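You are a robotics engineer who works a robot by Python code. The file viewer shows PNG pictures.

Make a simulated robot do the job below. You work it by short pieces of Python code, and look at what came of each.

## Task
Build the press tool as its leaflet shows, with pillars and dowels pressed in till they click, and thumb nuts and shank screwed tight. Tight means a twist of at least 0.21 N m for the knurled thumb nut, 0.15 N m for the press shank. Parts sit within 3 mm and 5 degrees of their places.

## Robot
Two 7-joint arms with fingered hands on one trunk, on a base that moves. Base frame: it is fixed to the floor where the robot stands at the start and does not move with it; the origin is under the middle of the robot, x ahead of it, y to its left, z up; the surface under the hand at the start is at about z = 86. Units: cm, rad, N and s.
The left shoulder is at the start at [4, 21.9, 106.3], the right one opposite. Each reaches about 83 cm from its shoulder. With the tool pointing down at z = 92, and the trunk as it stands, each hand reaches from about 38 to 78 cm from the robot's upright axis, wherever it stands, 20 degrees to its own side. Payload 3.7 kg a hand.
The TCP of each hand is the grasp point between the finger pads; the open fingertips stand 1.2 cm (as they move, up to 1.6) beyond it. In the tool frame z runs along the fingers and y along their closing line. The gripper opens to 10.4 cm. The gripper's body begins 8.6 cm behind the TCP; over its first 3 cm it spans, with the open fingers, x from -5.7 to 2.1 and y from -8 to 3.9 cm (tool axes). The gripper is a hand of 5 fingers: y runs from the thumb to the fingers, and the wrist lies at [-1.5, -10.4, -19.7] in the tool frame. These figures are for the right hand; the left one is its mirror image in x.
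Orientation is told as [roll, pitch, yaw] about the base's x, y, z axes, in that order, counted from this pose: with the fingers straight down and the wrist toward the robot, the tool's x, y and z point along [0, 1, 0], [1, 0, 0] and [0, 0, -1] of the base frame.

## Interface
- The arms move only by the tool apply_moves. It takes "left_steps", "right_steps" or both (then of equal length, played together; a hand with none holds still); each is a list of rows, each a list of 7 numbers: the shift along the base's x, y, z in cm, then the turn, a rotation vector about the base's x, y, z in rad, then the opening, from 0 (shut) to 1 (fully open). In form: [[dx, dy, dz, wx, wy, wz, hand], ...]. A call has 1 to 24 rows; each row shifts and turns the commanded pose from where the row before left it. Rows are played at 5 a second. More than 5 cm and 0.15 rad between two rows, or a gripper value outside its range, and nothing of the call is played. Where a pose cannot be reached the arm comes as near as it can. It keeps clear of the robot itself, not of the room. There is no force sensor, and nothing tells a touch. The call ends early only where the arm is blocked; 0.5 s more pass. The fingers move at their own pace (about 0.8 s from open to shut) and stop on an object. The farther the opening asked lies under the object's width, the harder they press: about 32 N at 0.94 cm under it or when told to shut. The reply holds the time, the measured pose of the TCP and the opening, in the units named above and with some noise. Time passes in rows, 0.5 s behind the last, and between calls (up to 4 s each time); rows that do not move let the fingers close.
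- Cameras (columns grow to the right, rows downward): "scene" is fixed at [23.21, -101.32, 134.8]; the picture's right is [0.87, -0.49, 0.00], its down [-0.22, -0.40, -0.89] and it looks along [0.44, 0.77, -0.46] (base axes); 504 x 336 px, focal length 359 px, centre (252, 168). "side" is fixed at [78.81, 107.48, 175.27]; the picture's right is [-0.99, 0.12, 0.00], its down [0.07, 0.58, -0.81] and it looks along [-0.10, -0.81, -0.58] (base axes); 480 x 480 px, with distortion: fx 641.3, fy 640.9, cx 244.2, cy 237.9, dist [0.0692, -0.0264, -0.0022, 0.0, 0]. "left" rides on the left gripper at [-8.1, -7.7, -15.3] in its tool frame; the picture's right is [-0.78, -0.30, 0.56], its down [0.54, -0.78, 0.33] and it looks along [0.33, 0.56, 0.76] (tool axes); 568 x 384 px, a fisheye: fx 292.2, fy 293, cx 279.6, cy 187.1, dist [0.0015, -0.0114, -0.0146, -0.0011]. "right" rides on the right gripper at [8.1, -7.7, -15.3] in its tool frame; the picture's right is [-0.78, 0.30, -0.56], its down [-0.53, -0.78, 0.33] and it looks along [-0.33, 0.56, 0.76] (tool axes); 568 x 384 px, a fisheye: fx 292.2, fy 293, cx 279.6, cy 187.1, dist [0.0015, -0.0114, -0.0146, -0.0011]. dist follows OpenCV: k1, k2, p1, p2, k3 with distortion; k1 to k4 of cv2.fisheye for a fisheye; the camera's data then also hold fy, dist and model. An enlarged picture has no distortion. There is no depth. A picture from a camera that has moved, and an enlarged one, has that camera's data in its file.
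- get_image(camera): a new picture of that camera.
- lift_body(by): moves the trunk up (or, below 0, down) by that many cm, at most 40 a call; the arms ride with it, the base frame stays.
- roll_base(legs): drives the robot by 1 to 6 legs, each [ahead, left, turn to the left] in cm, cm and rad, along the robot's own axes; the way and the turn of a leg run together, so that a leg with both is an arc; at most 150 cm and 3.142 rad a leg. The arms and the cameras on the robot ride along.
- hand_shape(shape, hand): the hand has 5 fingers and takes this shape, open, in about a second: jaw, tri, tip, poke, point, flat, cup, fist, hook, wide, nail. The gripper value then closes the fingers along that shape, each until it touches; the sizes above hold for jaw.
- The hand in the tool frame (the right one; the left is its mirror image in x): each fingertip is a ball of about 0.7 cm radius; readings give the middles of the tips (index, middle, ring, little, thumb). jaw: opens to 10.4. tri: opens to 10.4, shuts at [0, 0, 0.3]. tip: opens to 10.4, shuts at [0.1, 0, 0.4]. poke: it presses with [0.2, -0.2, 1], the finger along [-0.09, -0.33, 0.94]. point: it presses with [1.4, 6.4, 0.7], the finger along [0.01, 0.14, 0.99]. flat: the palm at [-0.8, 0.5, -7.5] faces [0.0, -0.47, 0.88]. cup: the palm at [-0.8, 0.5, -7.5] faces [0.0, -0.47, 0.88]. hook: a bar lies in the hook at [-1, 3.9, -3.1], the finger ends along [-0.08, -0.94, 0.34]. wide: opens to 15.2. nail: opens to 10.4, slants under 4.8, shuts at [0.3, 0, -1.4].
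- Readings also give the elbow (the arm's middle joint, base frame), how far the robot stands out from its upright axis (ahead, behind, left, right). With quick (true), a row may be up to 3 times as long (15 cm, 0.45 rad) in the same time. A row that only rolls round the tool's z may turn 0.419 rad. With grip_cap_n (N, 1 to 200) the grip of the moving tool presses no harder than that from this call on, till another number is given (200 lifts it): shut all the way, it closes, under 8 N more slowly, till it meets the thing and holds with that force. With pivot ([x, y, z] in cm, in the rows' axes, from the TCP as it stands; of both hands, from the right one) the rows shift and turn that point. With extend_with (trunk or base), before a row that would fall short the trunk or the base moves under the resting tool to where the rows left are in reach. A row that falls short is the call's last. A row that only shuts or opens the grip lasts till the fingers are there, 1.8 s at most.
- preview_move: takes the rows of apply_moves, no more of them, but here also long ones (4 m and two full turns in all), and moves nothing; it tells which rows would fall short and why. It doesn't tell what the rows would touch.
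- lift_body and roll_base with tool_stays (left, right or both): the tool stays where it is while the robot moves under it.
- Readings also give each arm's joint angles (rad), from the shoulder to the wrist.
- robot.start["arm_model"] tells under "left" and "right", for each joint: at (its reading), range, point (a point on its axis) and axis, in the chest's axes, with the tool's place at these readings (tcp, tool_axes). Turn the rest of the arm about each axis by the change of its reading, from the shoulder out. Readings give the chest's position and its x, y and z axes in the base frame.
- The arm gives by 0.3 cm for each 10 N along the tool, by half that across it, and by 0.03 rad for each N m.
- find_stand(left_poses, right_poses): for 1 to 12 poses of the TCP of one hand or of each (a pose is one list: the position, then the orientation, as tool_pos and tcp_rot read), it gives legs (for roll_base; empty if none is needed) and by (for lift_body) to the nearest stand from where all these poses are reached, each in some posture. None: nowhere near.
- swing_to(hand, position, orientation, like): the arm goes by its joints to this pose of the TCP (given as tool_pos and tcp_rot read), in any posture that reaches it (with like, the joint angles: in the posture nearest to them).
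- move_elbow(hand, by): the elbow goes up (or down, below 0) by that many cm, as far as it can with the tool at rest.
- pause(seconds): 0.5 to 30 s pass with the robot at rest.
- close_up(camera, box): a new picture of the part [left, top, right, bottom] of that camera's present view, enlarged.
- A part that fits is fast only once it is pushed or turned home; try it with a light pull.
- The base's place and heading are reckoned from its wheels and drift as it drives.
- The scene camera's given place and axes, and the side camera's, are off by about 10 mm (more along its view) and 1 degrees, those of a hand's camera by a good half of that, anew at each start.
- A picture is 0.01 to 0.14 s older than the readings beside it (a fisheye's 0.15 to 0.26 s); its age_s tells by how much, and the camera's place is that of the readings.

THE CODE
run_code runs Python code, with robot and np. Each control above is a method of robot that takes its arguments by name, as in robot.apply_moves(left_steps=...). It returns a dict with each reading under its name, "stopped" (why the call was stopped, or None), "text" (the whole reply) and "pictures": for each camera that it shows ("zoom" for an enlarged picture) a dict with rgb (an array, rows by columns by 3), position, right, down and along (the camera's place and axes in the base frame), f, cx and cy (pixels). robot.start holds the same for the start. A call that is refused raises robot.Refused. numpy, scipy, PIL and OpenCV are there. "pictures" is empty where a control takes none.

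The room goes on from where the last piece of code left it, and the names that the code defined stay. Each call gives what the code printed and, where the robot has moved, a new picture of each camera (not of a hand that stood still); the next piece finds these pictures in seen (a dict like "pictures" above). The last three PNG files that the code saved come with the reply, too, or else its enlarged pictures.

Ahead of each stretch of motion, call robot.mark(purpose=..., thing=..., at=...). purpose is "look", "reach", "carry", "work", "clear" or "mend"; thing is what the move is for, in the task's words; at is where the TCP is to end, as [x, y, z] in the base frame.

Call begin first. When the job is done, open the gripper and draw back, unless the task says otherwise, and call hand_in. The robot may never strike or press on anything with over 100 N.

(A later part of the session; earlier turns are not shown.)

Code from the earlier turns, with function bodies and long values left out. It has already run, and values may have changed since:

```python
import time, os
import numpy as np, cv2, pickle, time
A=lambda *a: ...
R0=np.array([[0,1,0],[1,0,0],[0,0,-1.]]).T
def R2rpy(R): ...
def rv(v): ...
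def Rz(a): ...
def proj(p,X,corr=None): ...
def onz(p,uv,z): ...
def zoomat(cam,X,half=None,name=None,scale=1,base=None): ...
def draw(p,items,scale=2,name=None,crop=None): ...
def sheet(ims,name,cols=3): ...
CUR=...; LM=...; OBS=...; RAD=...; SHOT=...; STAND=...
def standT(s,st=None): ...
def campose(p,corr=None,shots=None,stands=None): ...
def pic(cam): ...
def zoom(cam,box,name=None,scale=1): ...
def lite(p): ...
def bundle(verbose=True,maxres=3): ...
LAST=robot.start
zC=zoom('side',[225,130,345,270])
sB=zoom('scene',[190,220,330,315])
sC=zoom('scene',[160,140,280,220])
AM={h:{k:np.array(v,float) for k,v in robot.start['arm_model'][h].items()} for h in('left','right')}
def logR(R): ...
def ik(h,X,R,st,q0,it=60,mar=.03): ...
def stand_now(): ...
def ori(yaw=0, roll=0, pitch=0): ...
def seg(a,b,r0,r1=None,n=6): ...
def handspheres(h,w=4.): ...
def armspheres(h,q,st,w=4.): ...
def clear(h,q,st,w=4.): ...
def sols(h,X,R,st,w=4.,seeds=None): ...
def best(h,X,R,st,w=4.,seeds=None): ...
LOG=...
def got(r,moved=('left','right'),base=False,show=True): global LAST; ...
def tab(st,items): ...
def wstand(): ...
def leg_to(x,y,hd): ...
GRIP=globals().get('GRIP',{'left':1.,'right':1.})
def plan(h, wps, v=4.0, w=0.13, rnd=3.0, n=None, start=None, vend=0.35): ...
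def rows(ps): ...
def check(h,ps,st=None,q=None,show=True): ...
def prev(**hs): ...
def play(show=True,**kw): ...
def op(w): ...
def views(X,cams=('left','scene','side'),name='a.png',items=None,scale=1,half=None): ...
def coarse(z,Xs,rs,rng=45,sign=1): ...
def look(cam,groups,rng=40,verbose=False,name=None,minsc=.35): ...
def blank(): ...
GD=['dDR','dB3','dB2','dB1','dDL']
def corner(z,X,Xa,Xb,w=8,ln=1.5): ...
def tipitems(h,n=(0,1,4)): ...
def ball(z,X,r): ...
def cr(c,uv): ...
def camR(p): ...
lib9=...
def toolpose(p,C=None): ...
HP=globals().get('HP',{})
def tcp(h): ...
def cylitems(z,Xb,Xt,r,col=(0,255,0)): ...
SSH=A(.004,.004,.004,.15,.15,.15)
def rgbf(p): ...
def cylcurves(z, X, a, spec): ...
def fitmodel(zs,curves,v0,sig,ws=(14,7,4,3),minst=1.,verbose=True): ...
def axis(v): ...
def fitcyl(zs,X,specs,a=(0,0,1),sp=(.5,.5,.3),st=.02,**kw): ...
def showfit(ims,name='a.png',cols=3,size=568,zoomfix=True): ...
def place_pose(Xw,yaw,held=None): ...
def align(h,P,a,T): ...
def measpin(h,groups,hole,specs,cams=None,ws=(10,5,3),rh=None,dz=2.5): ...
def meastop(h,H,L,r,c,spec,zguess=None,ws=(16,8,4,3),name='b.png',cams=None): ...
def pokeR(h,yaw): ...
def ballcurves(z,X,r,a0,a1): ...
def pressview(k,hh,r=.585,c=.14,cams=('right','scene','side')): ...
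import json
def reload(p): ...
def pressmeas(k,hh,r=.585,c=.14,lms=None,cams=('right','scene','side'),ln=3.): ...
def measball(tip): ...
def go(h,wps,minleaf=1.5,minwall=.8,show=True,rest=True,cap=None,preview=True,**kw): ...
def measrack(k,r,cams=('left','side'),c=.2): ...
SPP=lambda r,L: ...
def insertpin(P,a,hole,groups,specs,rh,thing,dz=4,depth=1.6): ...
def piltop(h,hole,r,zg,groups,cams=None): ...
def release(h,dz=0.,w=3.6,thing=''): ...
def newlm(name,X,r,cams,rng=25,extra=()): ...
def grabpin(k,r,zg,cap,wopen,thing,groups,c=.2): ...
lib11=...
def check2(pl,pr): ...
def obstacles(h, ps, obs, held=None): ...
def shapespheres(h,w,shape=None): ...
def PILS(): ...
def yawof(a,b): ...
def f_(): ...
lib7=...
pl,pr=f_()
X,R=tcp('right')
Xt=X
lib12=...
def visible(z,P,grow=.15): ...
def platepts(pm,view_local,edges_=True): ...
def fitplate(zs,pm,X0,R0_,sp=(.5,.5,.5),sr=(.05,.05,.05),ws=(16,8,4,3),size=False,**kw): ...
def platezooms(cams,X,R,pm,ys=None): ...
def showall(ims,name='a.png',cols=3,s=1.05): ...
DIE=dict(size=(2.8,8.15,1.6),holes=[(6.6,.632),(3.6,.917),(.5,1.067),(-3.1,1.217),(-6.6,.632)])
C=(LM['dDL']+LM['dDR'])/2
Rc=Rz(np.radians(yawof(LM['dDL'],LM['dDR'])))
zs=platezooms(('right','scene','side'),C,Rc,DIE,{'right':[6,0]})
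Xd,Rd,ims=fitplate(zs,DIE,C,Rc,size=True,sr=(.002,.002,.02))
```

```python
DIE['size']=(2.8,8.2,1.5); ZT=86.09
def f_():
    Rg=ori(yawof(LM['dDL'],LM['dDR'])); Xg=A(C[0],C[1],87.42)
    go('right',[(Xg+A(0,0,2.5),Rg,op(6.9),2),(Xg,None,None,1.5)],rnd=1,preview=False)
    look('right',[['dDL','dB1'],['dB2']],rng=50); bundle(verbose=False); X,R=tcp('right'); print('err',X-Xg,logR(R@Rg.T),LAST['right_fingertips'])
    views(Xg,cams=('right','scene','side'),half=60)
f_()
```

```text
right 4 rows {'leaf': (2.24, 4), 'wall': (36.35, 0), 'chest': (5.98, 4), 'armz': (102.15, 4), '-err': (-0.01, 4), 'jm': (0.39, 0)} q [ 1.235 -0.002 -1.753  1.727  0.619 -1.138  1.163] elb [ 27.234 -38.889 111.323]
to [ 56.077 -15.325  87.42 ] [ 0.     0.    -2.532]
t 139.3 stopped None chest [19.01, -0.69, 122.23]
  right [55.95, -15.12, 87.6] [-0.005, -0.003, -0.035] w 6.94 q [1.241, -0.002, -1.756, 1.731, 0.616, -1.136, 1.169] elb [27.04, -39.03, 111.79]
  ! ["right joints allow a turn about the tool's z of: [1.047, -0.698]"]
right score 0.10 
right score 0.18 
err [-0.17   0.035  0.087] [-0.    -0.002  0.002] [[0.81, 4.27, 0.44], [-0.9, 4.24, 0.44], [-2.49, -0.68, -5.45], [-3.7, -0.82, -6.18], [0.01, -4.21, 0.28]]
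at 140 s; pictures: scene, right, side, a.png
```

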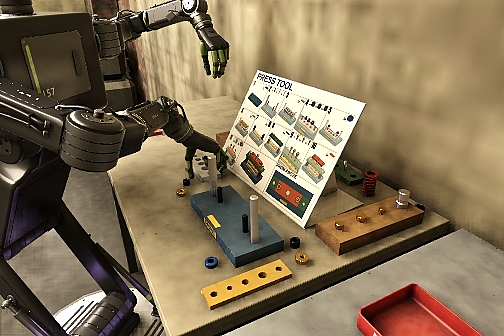

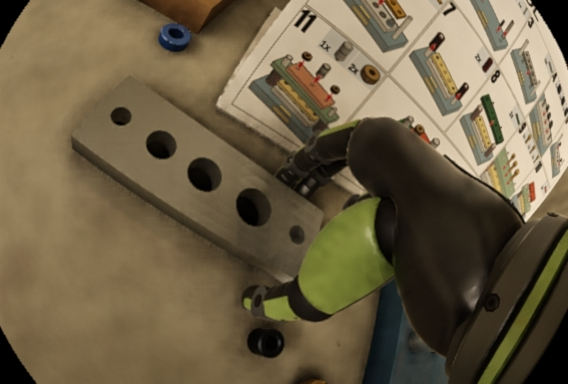

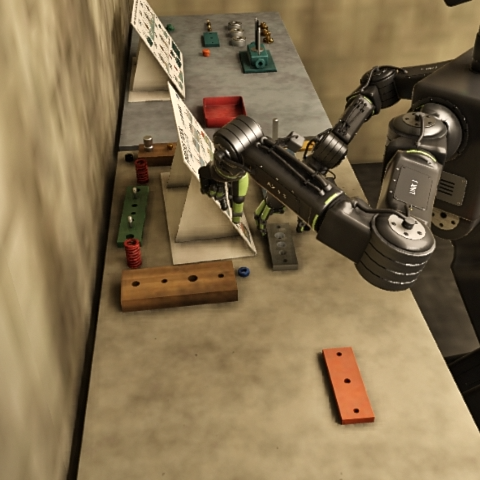

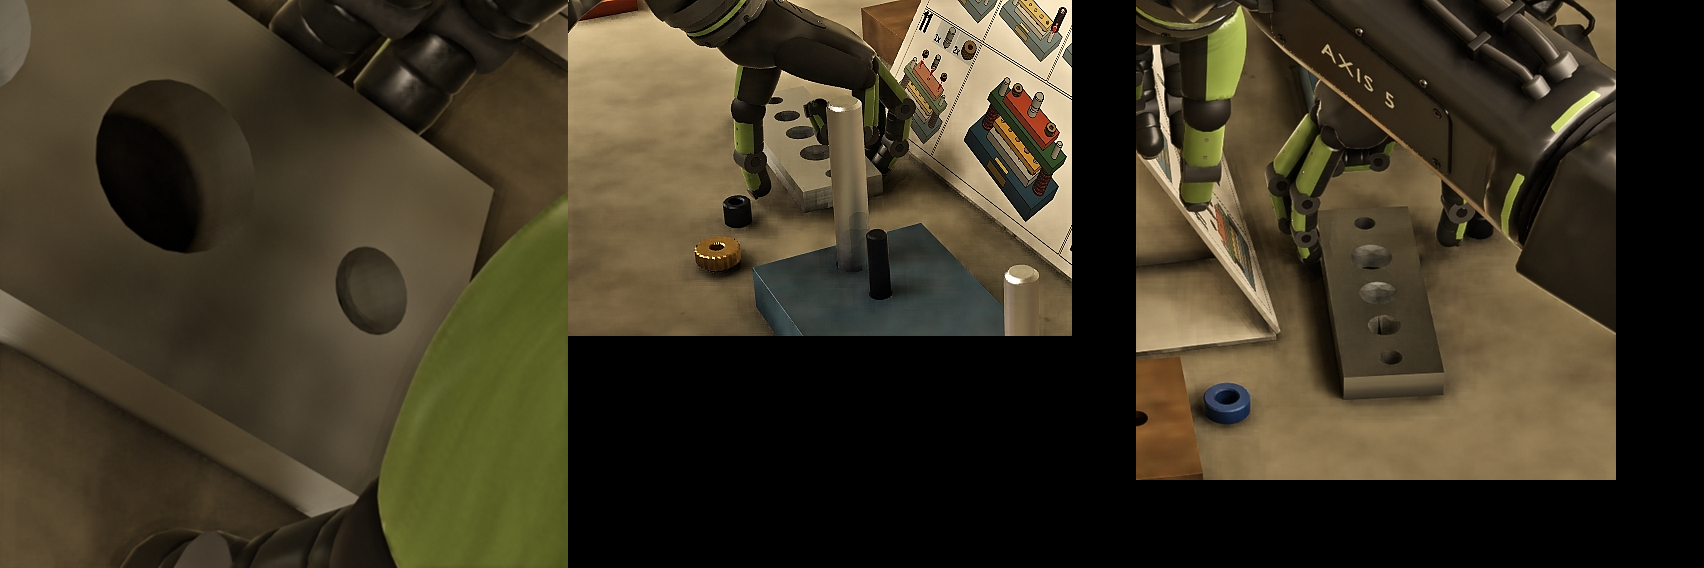

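```python
zs=platezooms(('scene','side'),C+A(0,3,0),Rc,DIE)
z=zs[1]; d_,sc=coarse(z,[C+Rc@A(0,y+4.5,0) for y,r in DIE['holes']],[r for y,r in DIE['holes']],30); X1=onz(z,proj(z,C+Rc@A(0,4.5,0))+d_,C[2]); print(X1,sc)
Xd,Rd,ims=fitplate(zs,DIE,X1,Rc,sr=(.02,.02,.05),ws=(24,12,6,3)); print(Xd-C,logR(Rd))
X,R=tcp('right'); z2=[zoomat('scene',X+A(0,-2,2)),zoomat('side',X+A(0,-2,2))]
sheet([draw(z,it,1.8) for z,it in ims]+[draw(z,[],1.8) for z in z2],'a.png',2)
print([l for l in LOG[-3:]][1]['text'])
```

```text
[ 56.281 -12.378  87.59 ] 0.3375457200118917
fit [ 56.734 -12.098  87.526  -0.002   0.027  -0.015] ['scene 90/157', 'side 154/253']
[ 0.657  3.227 -0.064] [-0.003  0.027 -0.059]
t: 139.3
left_tool_pos: [69.9, 8.53, 109.72]
left_tcp_rot: [0.0, -0.004, -1.387]
left_grip_width: 3.23
left_shape: tri
left_fingertips: [[-0.95, 2.29, 0.38], [0.91, 2.3, 0.37], [2.48, -0.71, -5.62], [3.65, -0.77, -6.07], [-0.02, -2.39, 0.31]]
left_joint angles: [1.6, 2.04, -1.321, 2.117, 2.0, -1.232, -0.489]
left_elbow: [50.09, 40.43, 122.28]
right_tool_pos: [55.95, -15.12, 87.6]
right_tcp_rot: [-0.005, -0.003, -0.035]
right_grip_width: 6.94
right_shape: tri
right_fingertips: [[0.81, 4.27, 0.44], [-0.9, 4.24, 0.44], [-2.49, -0.68, -5.45], [-3.7, -0.82, -6.18], [0.01, -4.21, 0.28]]
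right_joint angles: [1.241, -0.002, -1.756, 1.731, 0.616, -1.136, 1.169]
right_elbow: [27.04, -39.03, 111.79]
right joints allow a turn about the tool's z of: [1.047, -0.698]
trunk travel left (down, up): [-46.0, 1.1]
robot x, y, heading: [18.42, -0.72, -0.821]
stands out: [42.2, 29.9, 57.5, 27.1]
chest position: [19.01, -0.69, 122.23]
chest axes: [[0.6806, -0.7326, -0.001], [0.7326, 0.6806, -0.0026], [0.0026, 0.0011, 1.0]]
at 140 s; pictures: a.png
```

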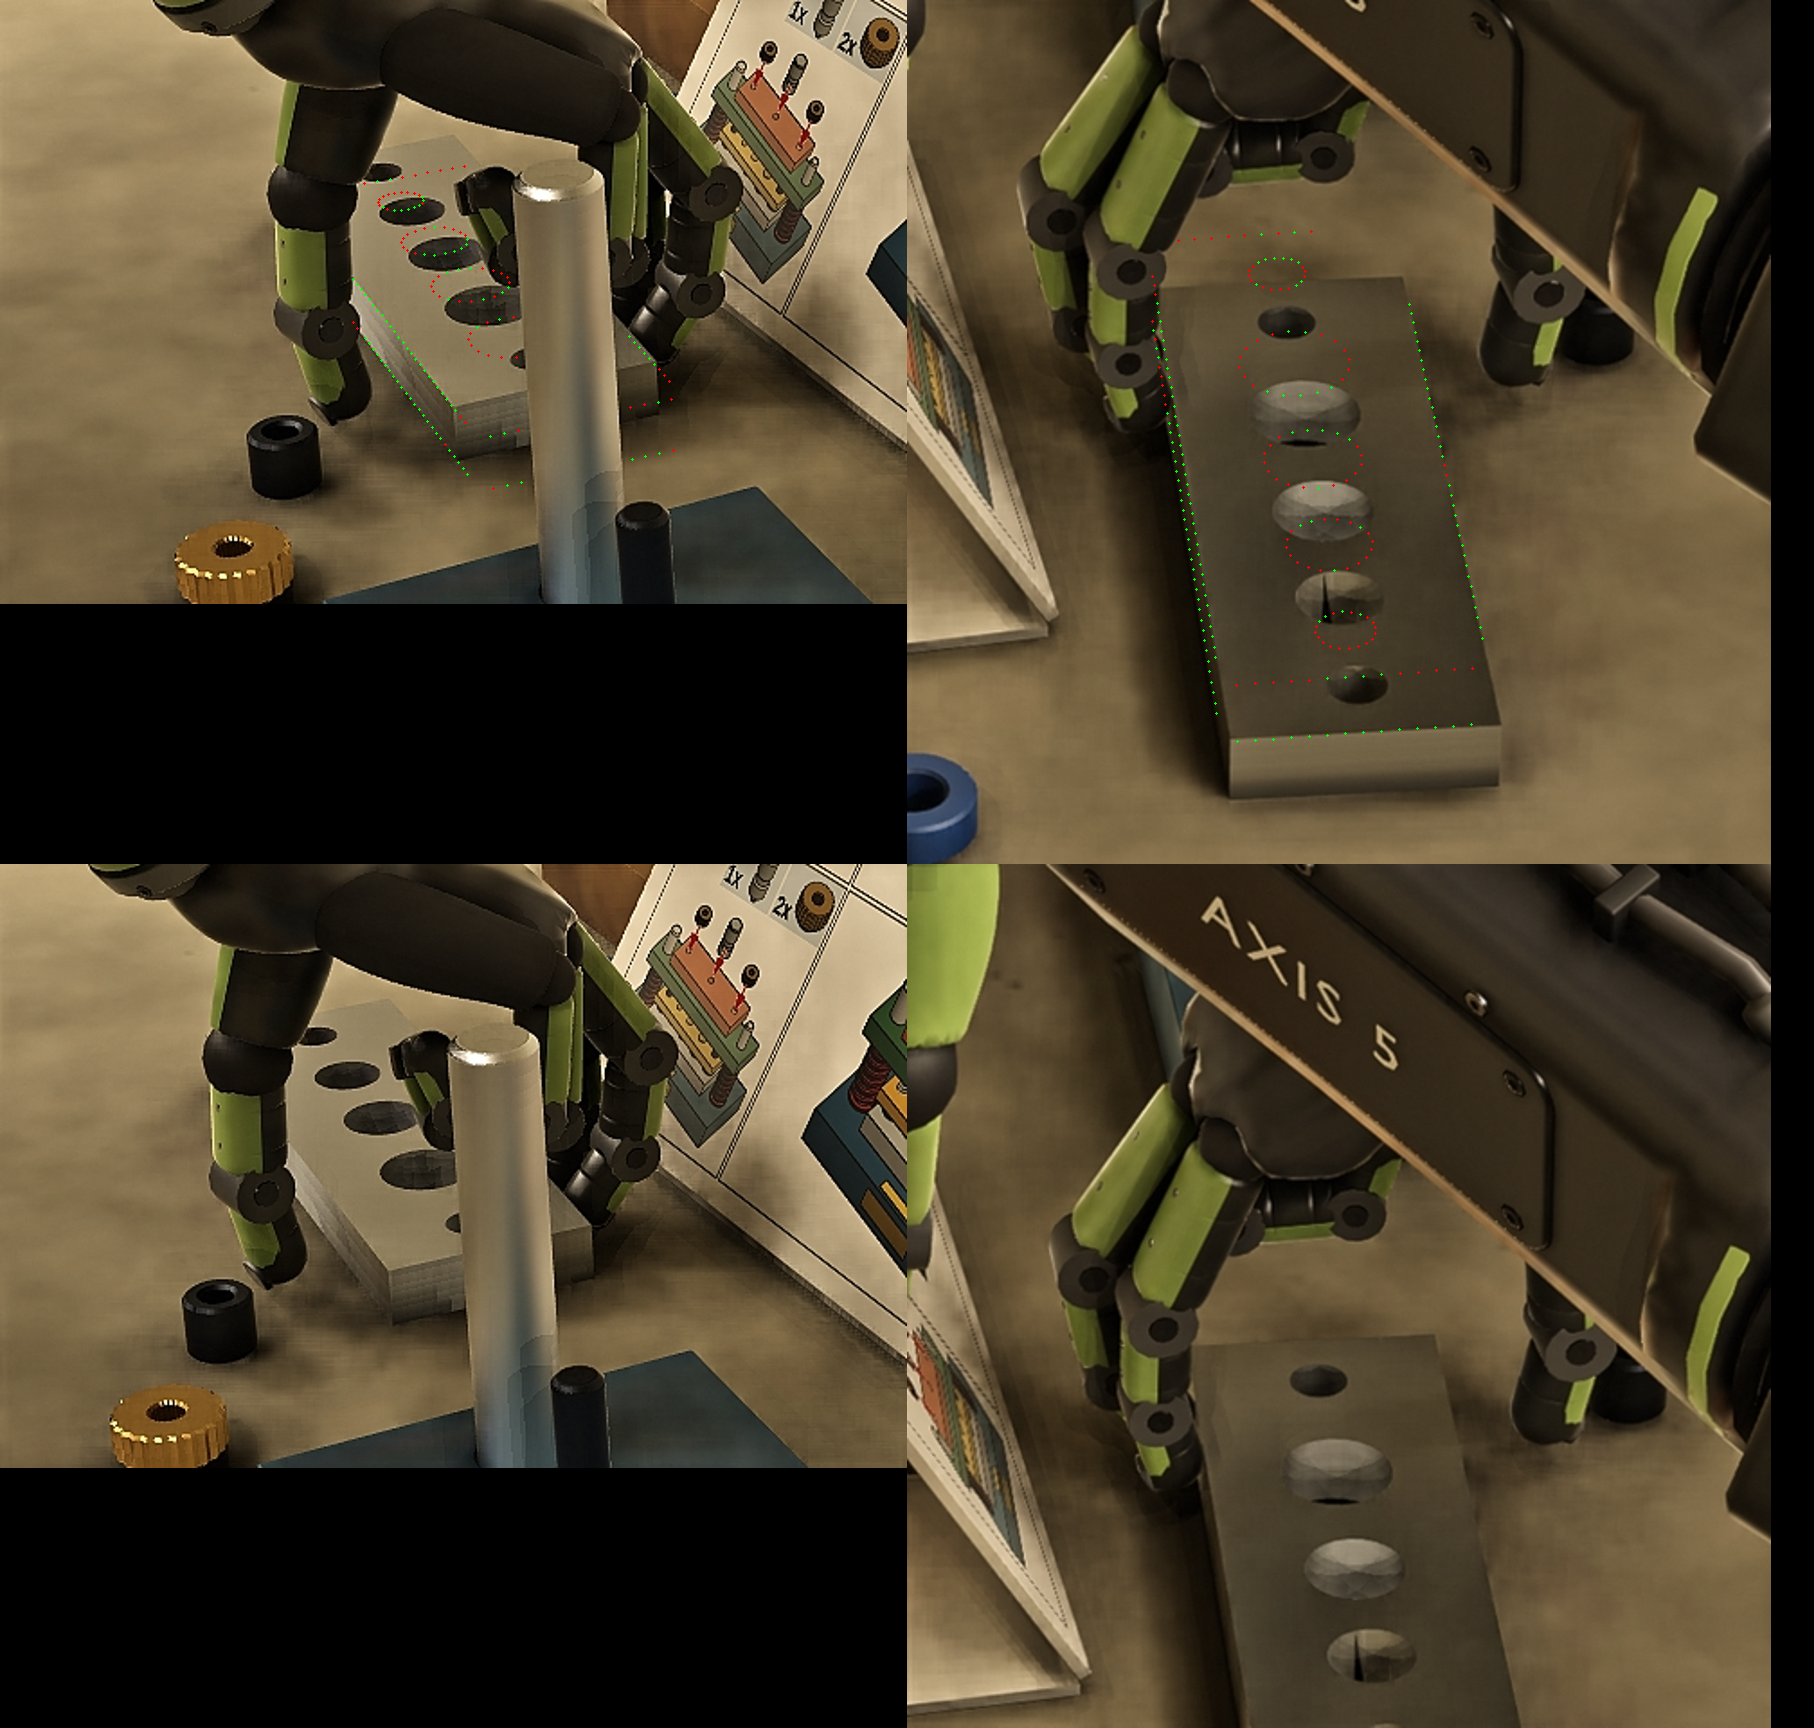

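```python
X1=C+A(.75,5.0,0)
zs=platezooms(('right','scene','side'),X1,Rc,DIE,{'right':[4,-3]})
Xd,Rd,ims=fitplate(zs[2:],DIE,X1,Rc,sp=(.5,.5,.02),sr=(.002,.002,.05),ws=(24,12,6,3)); print(Xd-C,logR(Rd))
Xr,Rr,ims2=fitplate(zs[:2],DIE,Xd,Rd,sp=(.5,.5,.3),sr=(.005,.005,.02),ws=(30,16,8,4,3)); print(Xr-Xd,logR(Rr@Rd.T)); showall(ims+ims2,cols=2)
X,R=tcp('right'); print('plate in tool',(Xr-X)@R)
```

```text
fit [ 56.86  -10.116  87.587  -0.      0.002  -0.014] ['scene 136/157', 'side 237/257']
[ 0.783  5.209 -0.003] [-0.     0.002 -0.058]
fit [ 56.831 -10.085  87.576  -0.     -0.006  -0.002] ['right 110/250', 'right 96/250']
[-0.028  0.031 -0.011] [-0.    -0.006 -0.002]
plate in tool [ 5.24   0.703 -0.068]
at 140 s; pictures: a.png
```

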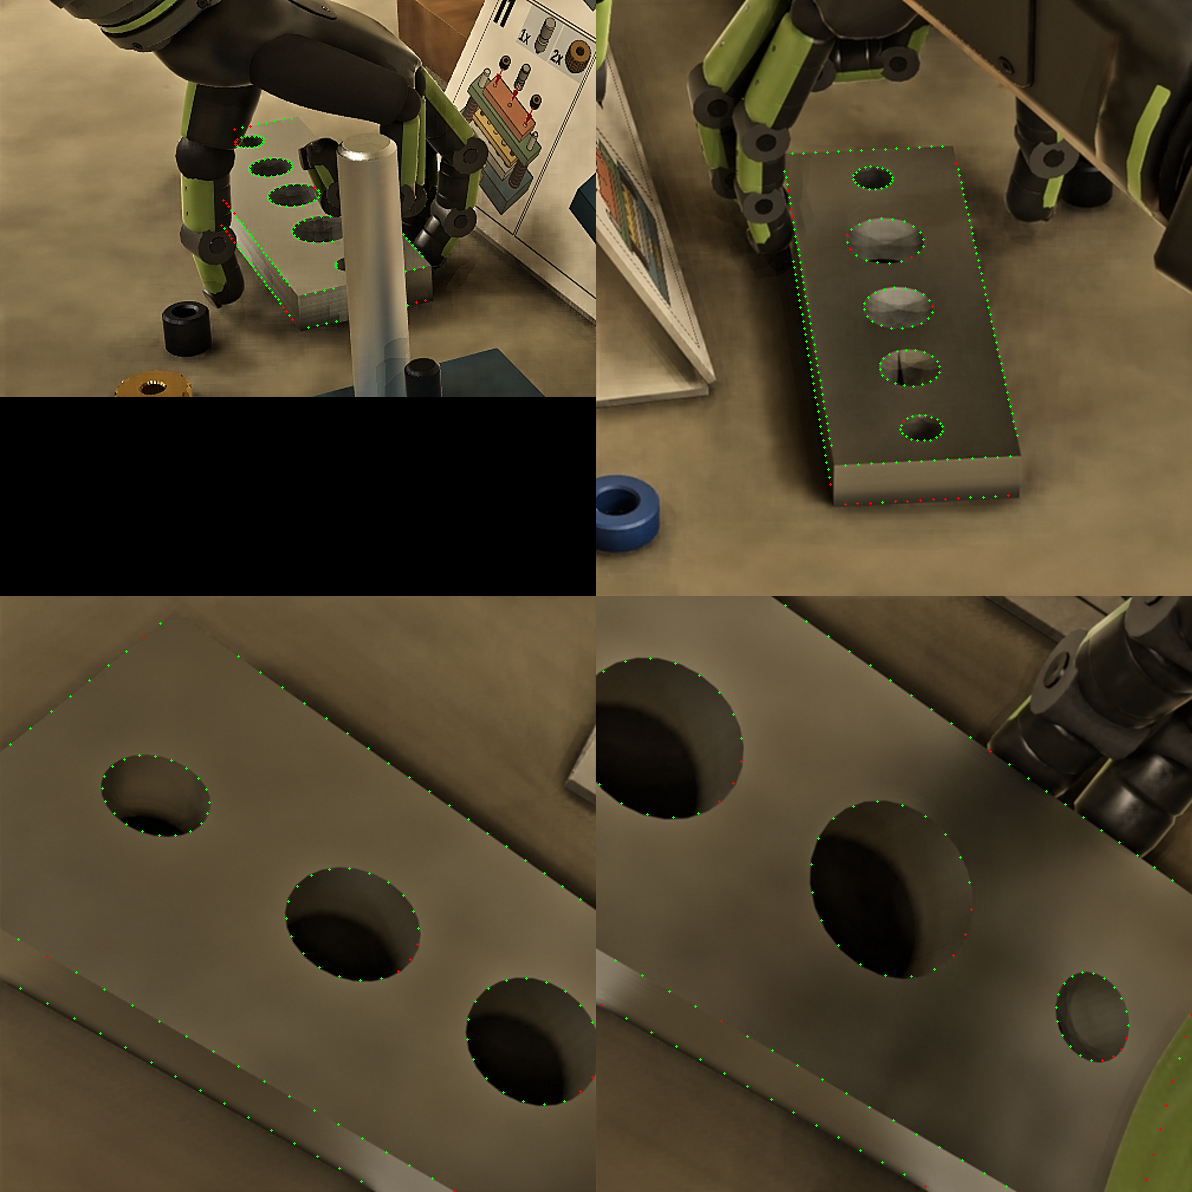

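```python
def f_():
    X,R=tcp('right'); Rg=ori(np.degrees(logR(Rd)[2])); Xg=A(Xd[0],Xd[1],87.42)
    robot.mark(purpose='reach',thing='die plate',at=list(map(float,Xg)))
    go('right',[(X+A(.65,.8,.1),None,None,1.2),(Xg,Rg,None,2)],rnd=1,preview=False,minleaf=.8)
def platenow(h,pm,Xp,Rp,cams,ys,name='a.png',ws=(24,12,6,3),**kw):
    zs=platezooms(cams,Xp,Rp,pm,ys); Xp,Rp,ims=fitplate(zs,pm,Xp,Rp,ws=ws,**kw); showall(ims,name,cols=3 if len(ims)!=4 else 2); X,R=tcp(h); print('plate',Xp,logR(Rp),'in tool',(Xp-X)@R,logR(R0@R.T@Rp)); return Xp,Rp
f_()
Xr,Rr=platenow('right',DIE,Xd,Rd,('right',),{'right':[5,-1]},sp=(.5,.5,.3),sr=(.005,.005,.02),ws=(30,16,8,4,3))
```

```text
right 4 rows {'leaf': (1.19, 4), 'wall': (36.14, 4), 'chest': (4.3, 4), 'armz': (102.15, 4), '-err': (-0.02, 1), 'jm': (0.26, 4)} q [ 1.2   -0.145 -1.766  1.667  0.582 -1.212  1.238] elb [ 29.956 -35.106 110.696]
to [ 56.86  -10.116  87.42 ] [ 0.    0.   -3.32]
t 141.1 stopped None chest [19.02, -0.66, 122.21]
  right [56.96, -9.74, 87.46] [-0.003, 0.001, -0.055] w 6.94 q [1.047, -0.138, -1.63, 1.656, 0.487, -1.306, 1.091] elb [28.45, -33.93, 106.63]
  ! ["right joints allow a turn about the tool's z of: [0.524, -1.92]"]
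fit [56.864 -9.99  87.47  -0.003 -0.006 -0.003] ['right 94/174', 'right 55/174']
plate [56.864 -9.99  87.47 ] [-0.003 -0.005 -0.061] in tool [-0.141 -0.131 -0.234] [-0.001 -0.004  0.004]
at 142 s; pictures: scene, right, side, a.png
```

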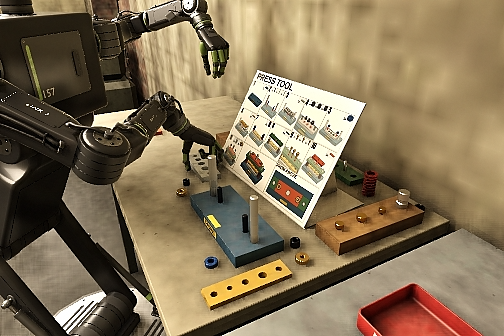

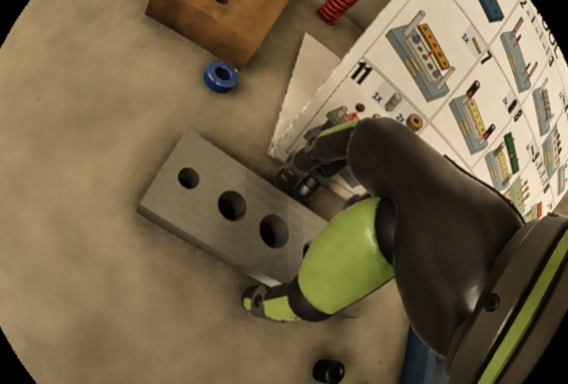

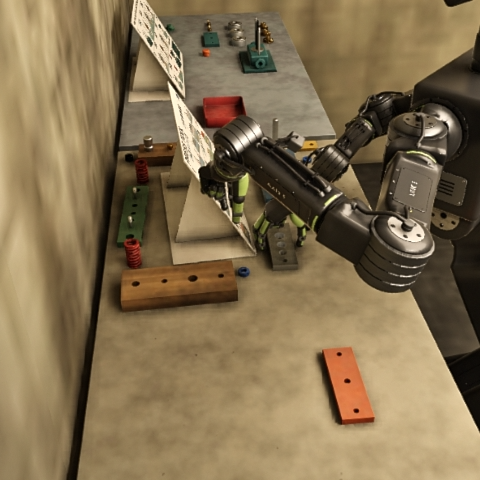

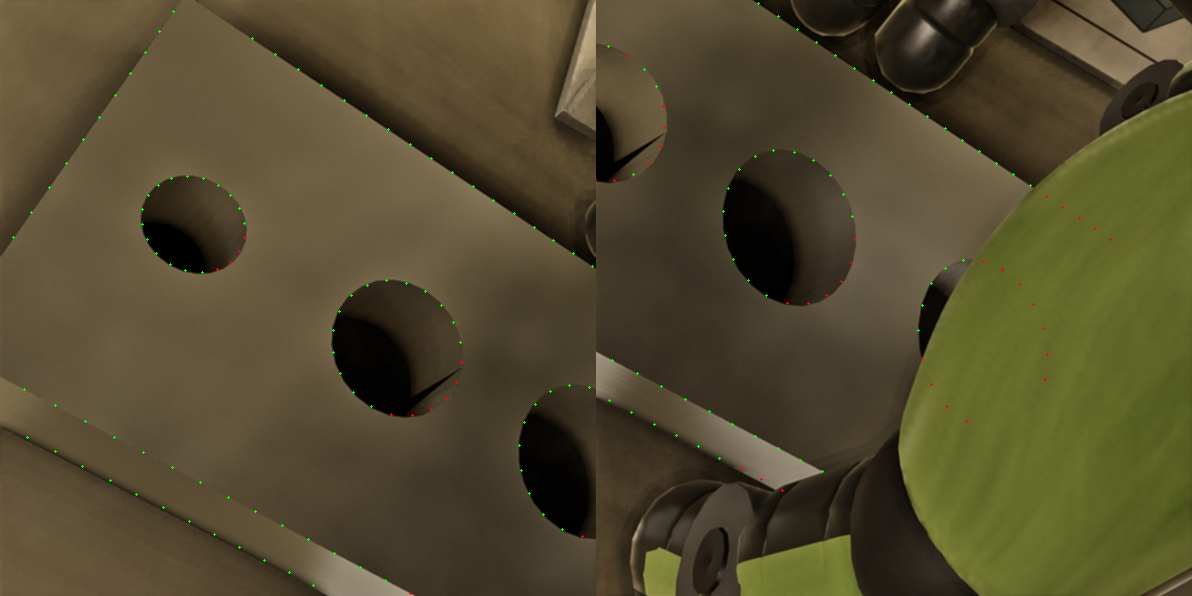

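```python
play(right=[[-.1,-.05,0,0,0,0,op(6.2)],[0,0,0,0,0,0,0.]],grip_cap_n=25,hold=1,rest=False); print(LAST['right_fingertips'])
robot.mark(purpose='carry',thing='die plate',at=[51.9,-40.6,94.8])
X,R=tcp('right'); go('right',[(X+A(-.3,0,1.5),None,None,.8),(X+A(-1.5,0,5),None,None,2)],rnd=0,preview=False,minleaf=.8); print(LAST['right_fingertips'])
X,R=tcp('right'); Xr,Rr=platenow('right',DIE,X+R@A(0,0,-.23),R@R0.T,('right','side'),{'right':[5,-1]},sp=(.5,.5,.5),sr=(.05,.05,.03),ws=(30,16,8,4,3))
```

```text
t 143.1 stopped None chest [19.04, -0.66, 122.21]
  right [56.93, -9.94, 87.41] [-0.003, 0.001, -0.055] w 4.99 q [1.047, -0.133, -1.632, 1.66, 0.487, -1.304, 1.091] elb [28.46, -33.88, 106.32]
  ! ["right joints allow a turn about the tool's z of: [0.524, -1.92]"]
[[0.97, 3.21, 0.43], [-0.9, 3.17, 0.42], [-2.51, -0.7, -5.76], [-3.53, -0.82, -6.45], [0.02, -3.35, 0.24]]
right 5 rows {'leaf': (3.56, 0), 'wall': (38.05, 0), 'chest': (3.57, 0), 'armz': (100.71, 0), '-err': (-0.02, 3), 'jm': (0.27, 0)} q [ 1.11  -0.117 -1.564  1.789  0.558 -1.426  1.103] elb [ 28.792 -35.047 108.437]
to [ 55.575 -10.115  92.29 ] [-0.152  0.008 -3.747]
t 144.5 stopped None chest [19.08, -0.59, 122.16]
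  right [55.55, -10.0, 92.61] [-0.003, 0.001, -0.055] w 4.42 q [1.107, -0.12, -1.548, 1.792, 0.557, -1.44, 1.093] elb [28.65, -35.07, 108.34]
  ! ["right joints allow a turn about the tool's z of: [0.698, -2.094]"]
[[0.97, 3.21, 0.43], [-0.9, 3.17, 0.42], [-2.44, -0.5, -6.53], [-3.64, -0.65, -7.05], [0.12, -3.27, 0.3]]
fit [ 55.416 -10.03   92.735  -0.012  -0.014  -0.002] ['right 67/161', 'right 38/161', 'side 110/127']
plate [ 55.416 -10.03   92.735] [-0.015 -0.012 -0.067] in tool [ 0.026 -0.112 -0.143] [-0.011 -0.015 -0.002]
at 145 s; pictures: scene, right, side, a.png
```

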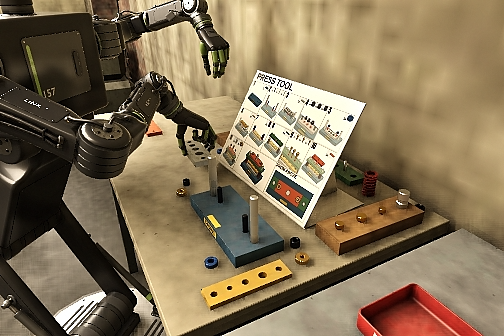

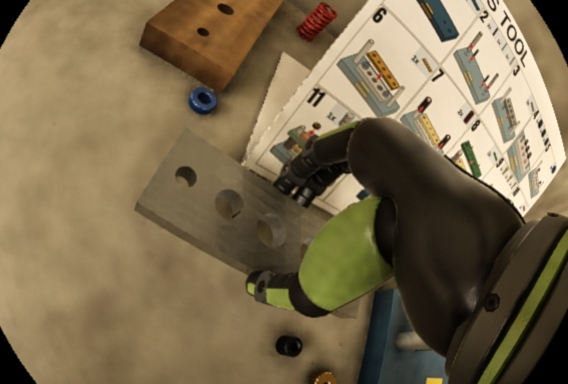

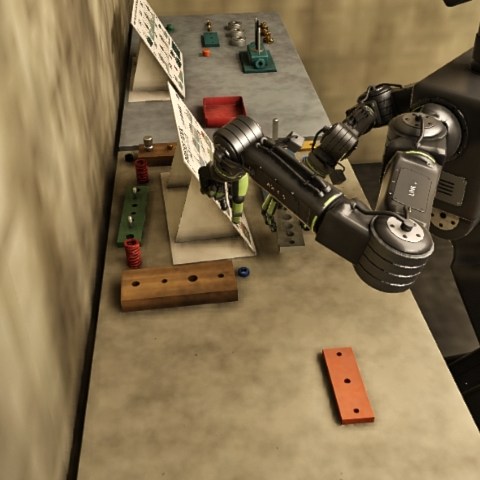

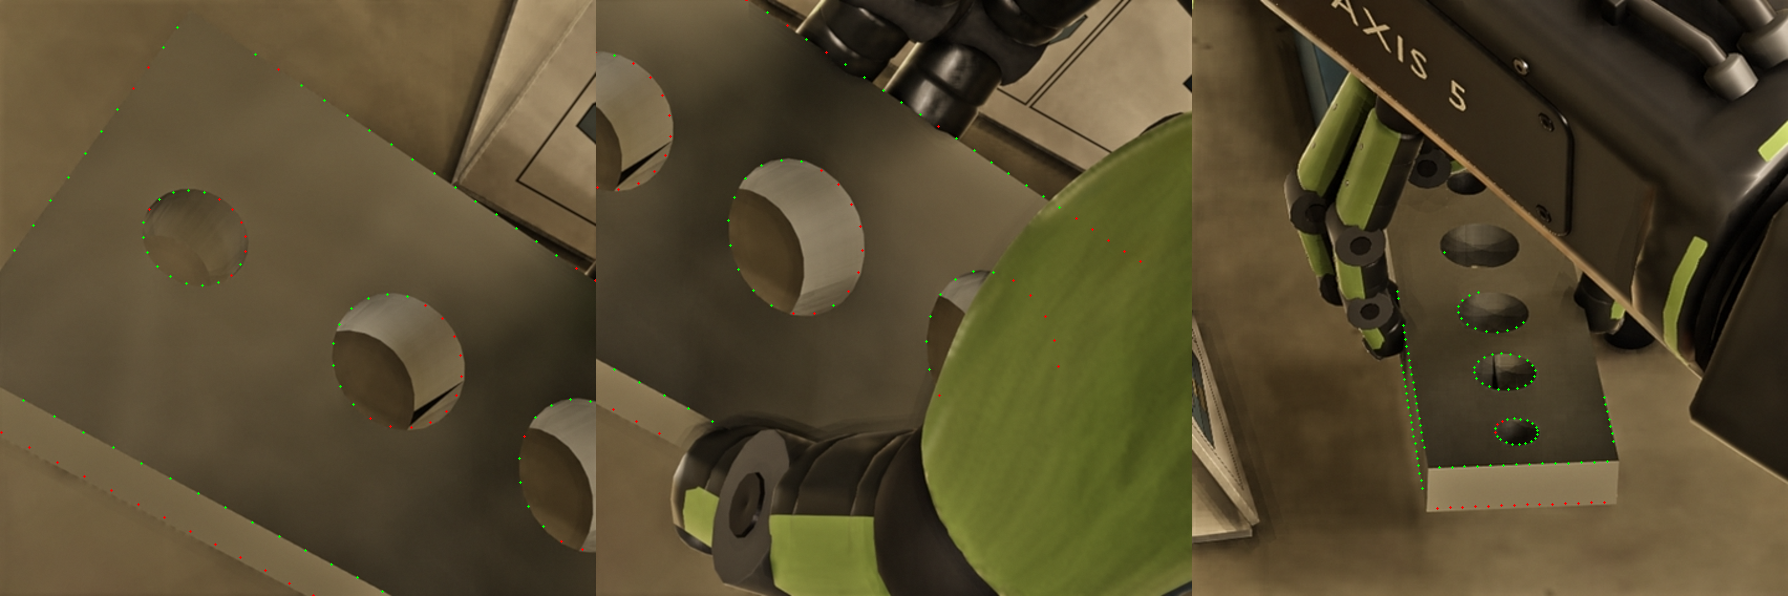

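```python
DIE['size']=(2.8,8.2,1.6); ZT=86.0
fl=sorted(os.listdir('pics')); js={f[:-5]:json.load(open('pics/'+f)) for f in fl if f.endswith('json')}
BC=(LM['hPL']+LM['hPR'])/2; BR=Rz(np.radians(yawof(LM['hPL'],LM['hPR'])))
def B(x,y,z=0): return BC+BR@A(x,y,z)
old=[]; seen_=set()
for o in OBS:
    key=(o[0]['cam'],o[0].get('shot'),o[0]['cx'])
    if o[1] in('hPL','hPR') and key not in seen_ and o[0].get('shot','l0') in('l0','r0','l3','r2'):
        seen_.add(key); q=reload(o[0])
        if q is not None: old.append(q)
def segs(lst,k=2.5):
    P=[];T=[]
    for a,b in lst:
        a,b=A(a),A(b); n=max(int(np.linalg.norm(b-a)*k),4); s=np.linspace(.06,.94,n)[:,None]; P.append(a+s*(b-a)); T.append(np.tile((b-a)/np.linalg.norm(b-a),(n,1)))
    return np.vstack(P),np.vstack(T)
def rect(x0,x1,y0,y1,z=0): c=[(x0,y0,z),(x1,y0,z),(x1,y1,z),(x0,y1,z)]; return list(zip(c,c[1:]+c[:1]))
print([(onz(zC,A(uv)/2,BC[2])-BC)@BR for uv in [(535,248),(565,246),(585,309),(552,311),(352,470),(644,451),(271,140),(532,125)]])
```

```text
[array([-3.917, -2.558,  0.   ]), array([-5.13 , -2.568,  0.   ]), array([-5.051,  2.434,  0.   ]), array([-3.75 ,  2.426,  0.   ]), array([ 5.516, 12.943,  0.   ]), array([-5.395, 12.97 ,  0.   ]), array([  5.46 , -12.904,   0.   ]), array([ -5.518, -12.838,   0.   ])]
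at 145 s; pictures: none, as the robot has not moved
```

```python
def toUN(z,P,T):
    U=proj(z,P); D=proj(z,P+.01*T)-U; N=np.stack([D[:,1],-D[:,0]],1); return U,N/np.linalg.norm(N,axis=1,keepdims=True)
def cur(i,z,v):
    P,T=segs(rect(-v[0],v[0],-v[1],v[1]),3); P0_,_=segs(rect(-5.5,5.5,-12.9,12.9),3)
    P=P0_*A(v[0]/5.5,v[1]/12.9,1); T=segs(rect(-5.5,5.5,-12.9,12.9),3)[1]
    L0,TL=segs(rect(-5.1,-3.85,-2.5,2.5),5); L=L0.copy(); L[:,0]=v[2]+(L0[:,0]+5.1)/1.25*(v[3]-v[2]); L[:,1]*=v[4]/2.5; L[:,2]=.02
    return toUN(z,np.vstack([P,L])@BR.T+BC,np.vstack([T,TL])@BR.T)
v,ims=fitmodel(old+[zC,sB,sC],cur,[5.5,12.9,-5.1,-3.85,2.5],[.2]*5,ws=(8,4,3)); showall(ims[:9])
BASE=v
```

```text
fit [ 5.488 12.997 -5.092 -3.876  2.511] ['scene 180/282', 'scene 168/282', 'side 262/282', 'side 256/282', 'left 198/282', 'left 188/282', 'right 103/282', 'right 116/282', 'right 176/282', 'right 153/282', 'left 166/282', 'left 178/282', 'side 282/282', 'scene 127/282', 'scene 143/282']
at 145 s; pictures: a.png
```

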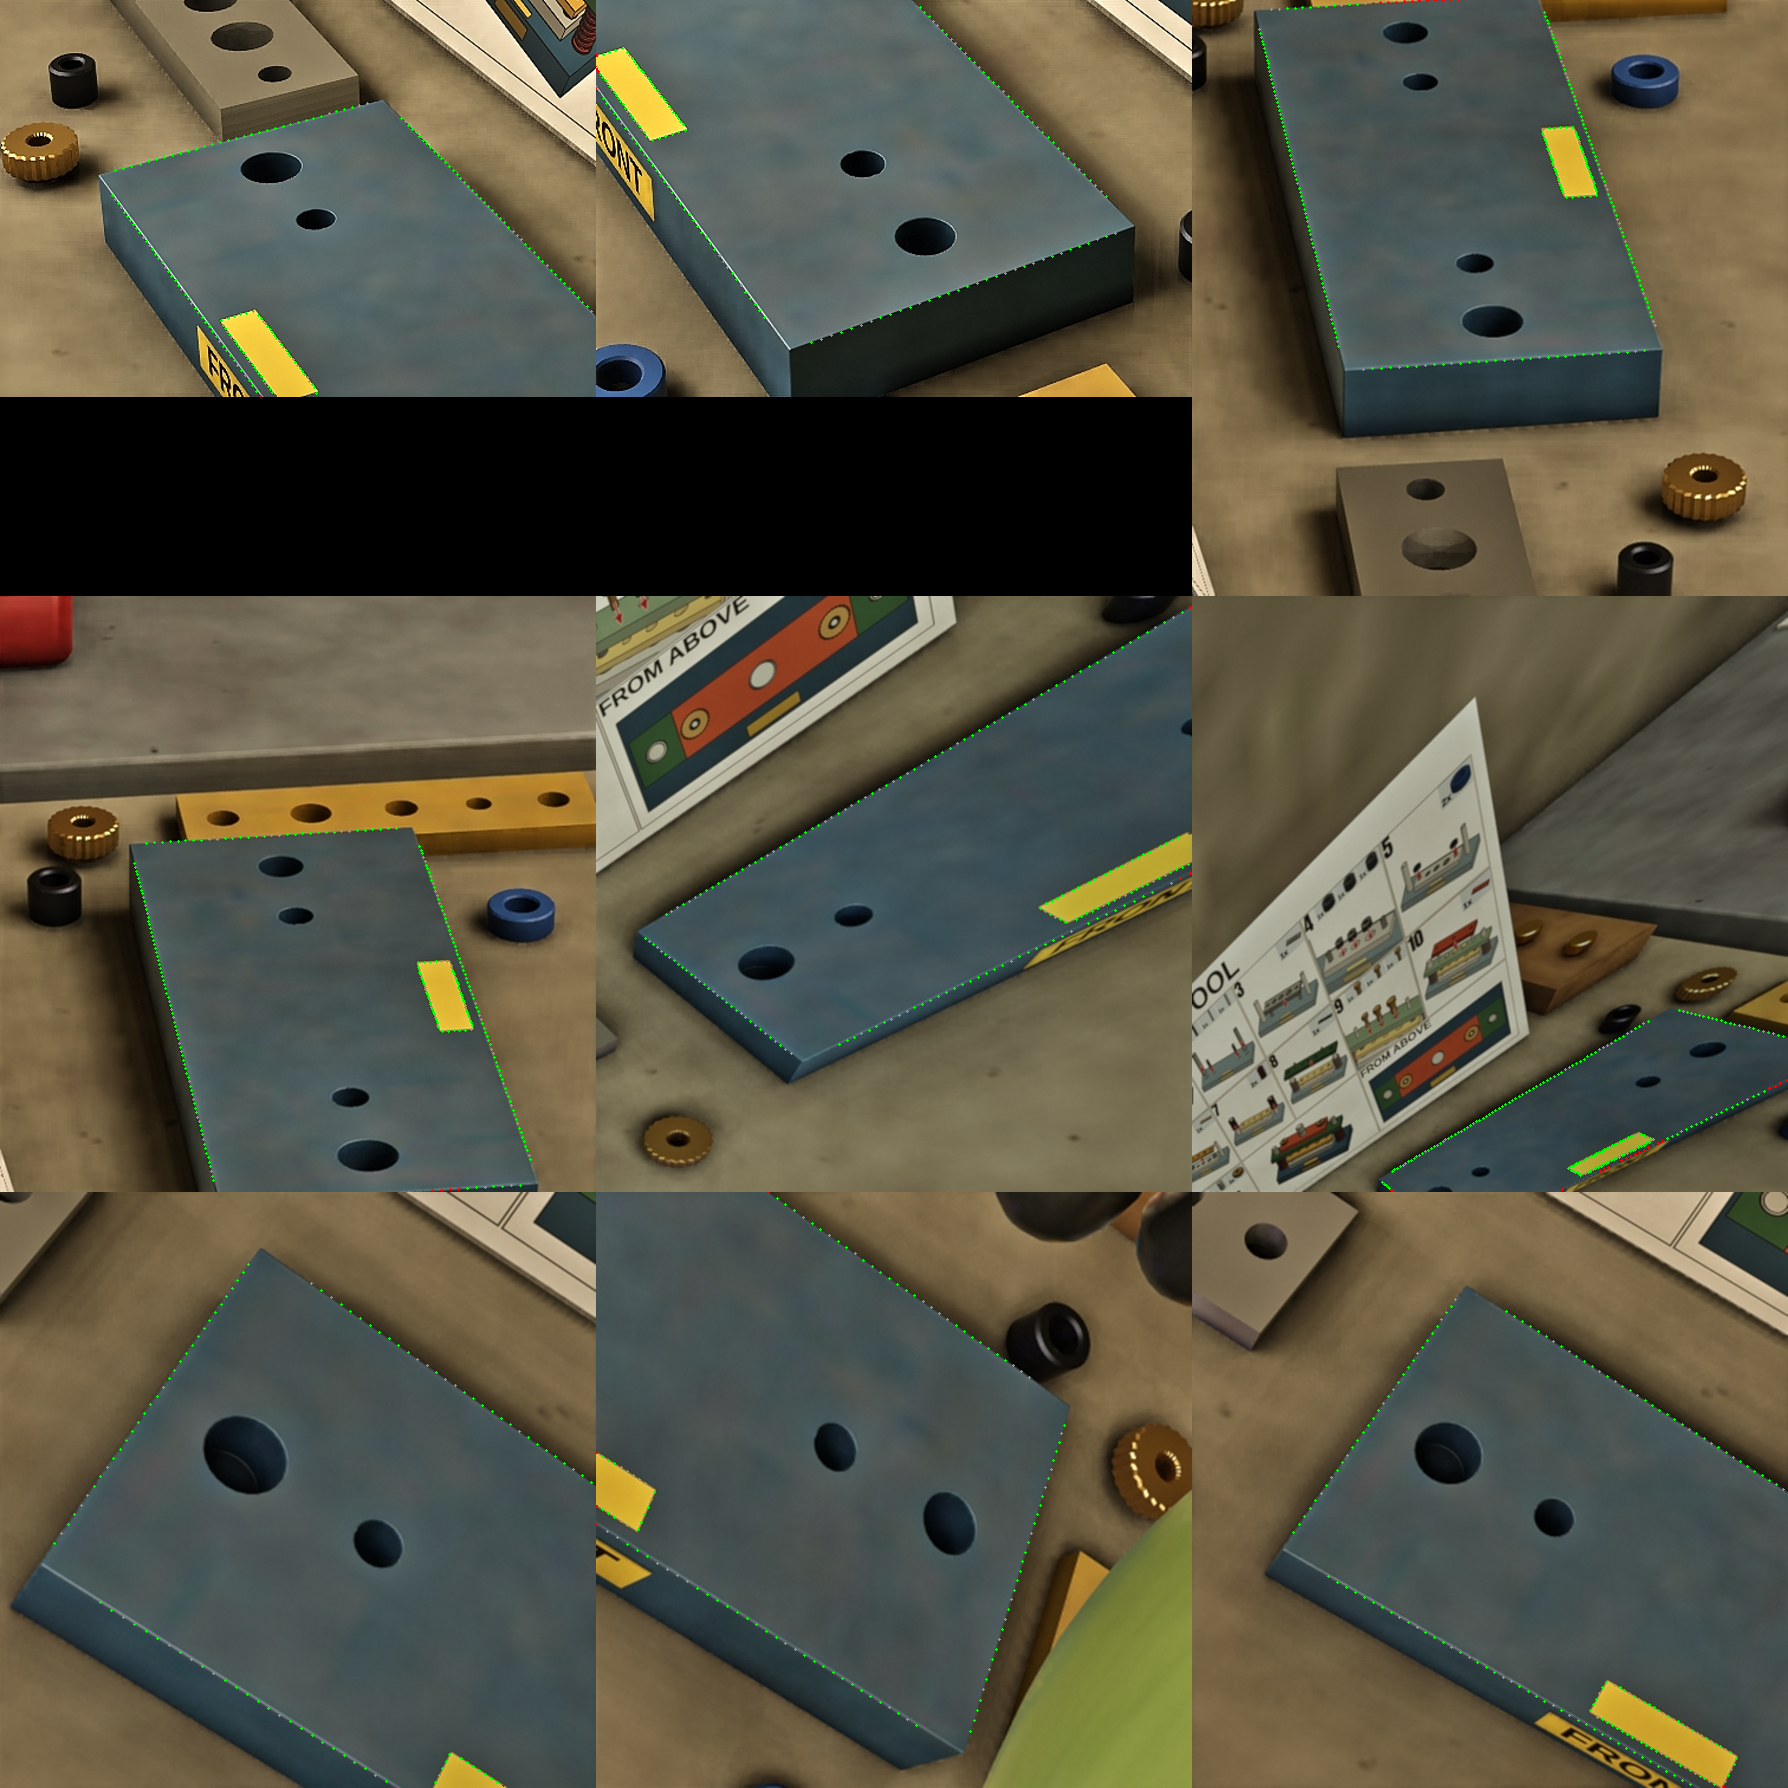

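```python
lib13=r'''
def segs(lst,k=2.5):
    P=[];T=[]
    for a,b in lst:
        a,b=A(a),A(b); n=max(int(np.linalg.norm(b-a)*k),4); s=np.linspace(.06,.94,n)[:,None]; P.append(a+s*(b-a)); T.append(np.tile((b-a)/np.linalg.norm(b-a),(n,1)))
    return np.vstack(P),np.vstack(T)
def rect(x0,x1,y0,y1,z=0): c=[(x0,y0,z),(x1,y0,z),(x1,y1,z),(x0,y1,z)]; return list(zip(c,c[1:]+c[:1]))
def toUN(z,P,T):
    U=proj(z,P); D=proj(z,P+.01*T)-U; N=np.stack([D[:,1],-D[:,0]],1); return U,N/np.linalg.norm(N,axis=1,keepdims=True)
def B(x,y,z=0): return BC+BR@A(x,y,z)
def silpts(t,X,r,z0,z1,k=3):
    f=A(X[0]-t[0],X[1]-t[1],0); d=np.linalg.norm(f); f/=d; n=A(-f[1],f[0],0); q=r/d; s=np.linspace(z0,z1,max(int((z1-z0)*k),4))[:,None]*A(0,0,1)
    P=np.vstack([A(X[0],X[1],0)+s+r*(sg*n*np.sqrt(1-q*q)-f*q) for sg in(1,-1)]); return P,np.tile(A(0,0,1.),(len(P),1))
def circpts(X,r,n=20):
    a=np.linspace(0,2*np.pi,n,endpoint=False); return A(X)+r*np.stack([np.cos(a),np.sin(a),0*a],1),np.stack([-np.sin(a),np.cos(a),0*a],1)
def boxhide(t,P,Xb,Rb,size,m=.1):
    lo=A(-size[0]-m,-size[1]-m,-size[2]-m); hi=A(size[0]+m,size[1]+m,m); o=(t-Xb)@Rb; d=(P-t)@Rb
    with np.errstate(divide='ignore',invalid='ignore'): a=(lo-o)/d; b=(hi-o)/d
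    t0=np.minimum(a,b).max(1); t1=np.maximum(a,b).min(1); return (t0<t1)&(t0<1-.3/np.linalg.norm(d,axis=1))&(t1>0)
BOXES=globals().get('BOXES',{}); PILZ=globals().get('PILZ',[1.,10.1])
def worldmodel(t,base=True,circles=(),plates=()):
    Ps=[]
    if base:
        P,T=segs(rect(-5.49,5.49,-13,13),2); L,TL=segs(rect(-5.092,-3.876,-2.51,2.51,.02),5); Ps.append((np.vstack([P,L])@BR.T+BC,np.vstack([T,TL])@BR.T))
        for y,r in((10.5,.995),(-10.5,.795)): Ps.append(silpts(t,B(0,y),r,BC[2]+PILZ[0],BC[2]+PILZ[1]))
    for k in circles: Ps.append(circpts(LM[k],RAD[k]))
    for pm,X,R in plates:
        P,T=platepts(pm,np.zeros(3)); Ps.append((P@R.T+X,T@R.T))
    return np.vstack([p[0] for p in Ps]),np.vstack([p[1] for p in Ps])
def locate(h,base=True,circles=(),plates=(),boxes=(),wide=False,name=None,nz=4,ws=(20,10,5,3)):
    b=pic(h); sh=CUR[h]; HP.setdefault(sh,lite(b)); SHOT.setdefault(sh,np.zeros(6)); t=campose(b)[1]; P,T=worldmodel(t,base,circles,plates); ok=visible(b,P,.25)
    for bx in list(BOXES.values())+list(boxes): ok&=~boxhide(t,P,*bx)
    U=proj(b,P); ok&=(U[:,0]>6)&(U[:,0]<562)&(U[:,1]>6)&(U[:,1]<378)&(np.hypot(U[:,0]-280,U[:,1]-187)<290); P=P[ok]; T=T[ok]
    if wide:
        g=rgbf(b); gy,gx=np.gradient(g,axis=(0,1)); U,N=toUN(b,P,T); best=(-1,); piv=P.mean(0)
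        for a in np.arange(-.03,.031,.01):
            Pa=(P-piv)@Rz(a).T+piv; U0=proj(b,Pa); Jx=proj(b,Pa+A(.1,0,0))-U0; Jy=proj(b,Pa+A(0,.1,0))-U0
            for dx in np.arange(-25,26,1):
                Uu=U0[None]+dx*Jx[None]+np.arange(-25,26,1)[:,None,None]*Jy[None]; ix=np.clip(Uu[...,0].astype(int),0,567); iy=np.clip(Uu[...,1].astype(int),0,383)
                s=np.linalg.norm(gx[iy,ix]*N[None,:,0,None]+gy[iy,ix]*N[None,:,1,None],axis=2); s=(s/(s+6)).mean(1); k=s.argmax()
                if s[k]>best[0]: best=(s[k],a,dx*.1,(k-25)*.1)
        print('wide',np.round(best,3)); _,a,dx,dy=best; Rs,ts=standT(CUR['stand']); c=A(55,-30,0); q=Rs@c+ts; q=Rz(-a)@(q-piv-A(dx,dy,0))+piv
        STAND[CUR['stand']]=A(q[0]-c[0],q[1]-c[1],STAND[CUR['stand']][2]-a)
    U=proj(b,P); left=np.ones(len(P),bool); zs=[]; sets=[]; wt=1/np.linalg.norm(P-t,axis=1)
    for k in range(nz):
        if left.sum()<12: break
        inn=(np.abs(U[:,None]-U[None]).max(2)<52)&left[None]; i=(inn*wt[None]).sum(1).argmax(); c=(U[inn[i]].min(0)+U[inn[i]].max(0))/2; c=np.clip(c,60,A(568,384)-60)
        z=zoom(h,[c[0]-60,c[1]-60,c[0]+60,c[1]+60]); u=proj(z,P); m=(u.min(1)>8)&(u.max(1)<560)&left&(((P-t)@campose(z)[0])[:,2]>0); left&=~m; left&=~inn[i]
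        if m.sum()>5: zs.append(z); sets.append(m)
    def cur(i,z,v):
        SHOT[sh]=v; return toUN(z,P[sets[i]],T[sets[i]])
    X0=tcp(h)[0]; v,ims=fitmodel(zs,cur,np.zeros(6),SSH*(A(1,1,2,2.5,2.5,1) if wide else 1),ws=ws,verbose=False); SHOT[sh]=v.copy()
    good=sum(len(it[0][1]) for z,it in ims); print('located',h,'d',v[3:],v[:3],'good %d/%d'%(good,sum(m.sum() for m in sets)),'tcp',tcp(h)[0])
    if wide:
        X,R=tcp(h); SHOT[sh]=A(v[0],v[1],0,0,0,v[5]); STAND[CUR['stand']][2]+=v[2]; X2,_=tcp(h); STAND[CUR['stand']][:2]+=(X-X2)[:2]; print(' stand',STAND[CUR['stand']])
    if name: showall(ims,name,cols=4,s=.8)
    return ims
'''
open('lib13.py','w').write(lib13); exec(lib13)
def f_():
    global HP_
    X,R=tcp('right'); HP_=dict(p=A(0.02,-.11,-.15),R=R.T@Rr)
    Rt=BR@HP_['R'].T; Xt=B(0,0,4+.6+1.6)-Rt@HP_['p']
    ps=[((53.5,-15,102.6),None,None,3.5),(Xt+A(0,3,8),Rt,None,3.5),(Xt+A(0,0,5.5),None,None,2.5),(Xt,None,None,1.5)]
    held=np.array([[x,y,z,.3] for x in np.arange(-8,8.1,.5) for y in(-2.6,0,2.6) for z in(0,1.2)])
    obstacles('right',plan('right',ps,rnd=2.5,v=1.5)[:],PILS(),held)
    return ps
ps=f_()
```

```text
gaps {'PL': (0.76, 12), 'PR': (1.39, 17)}
at 145 s; pictures: none, as the robot has not moved
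```

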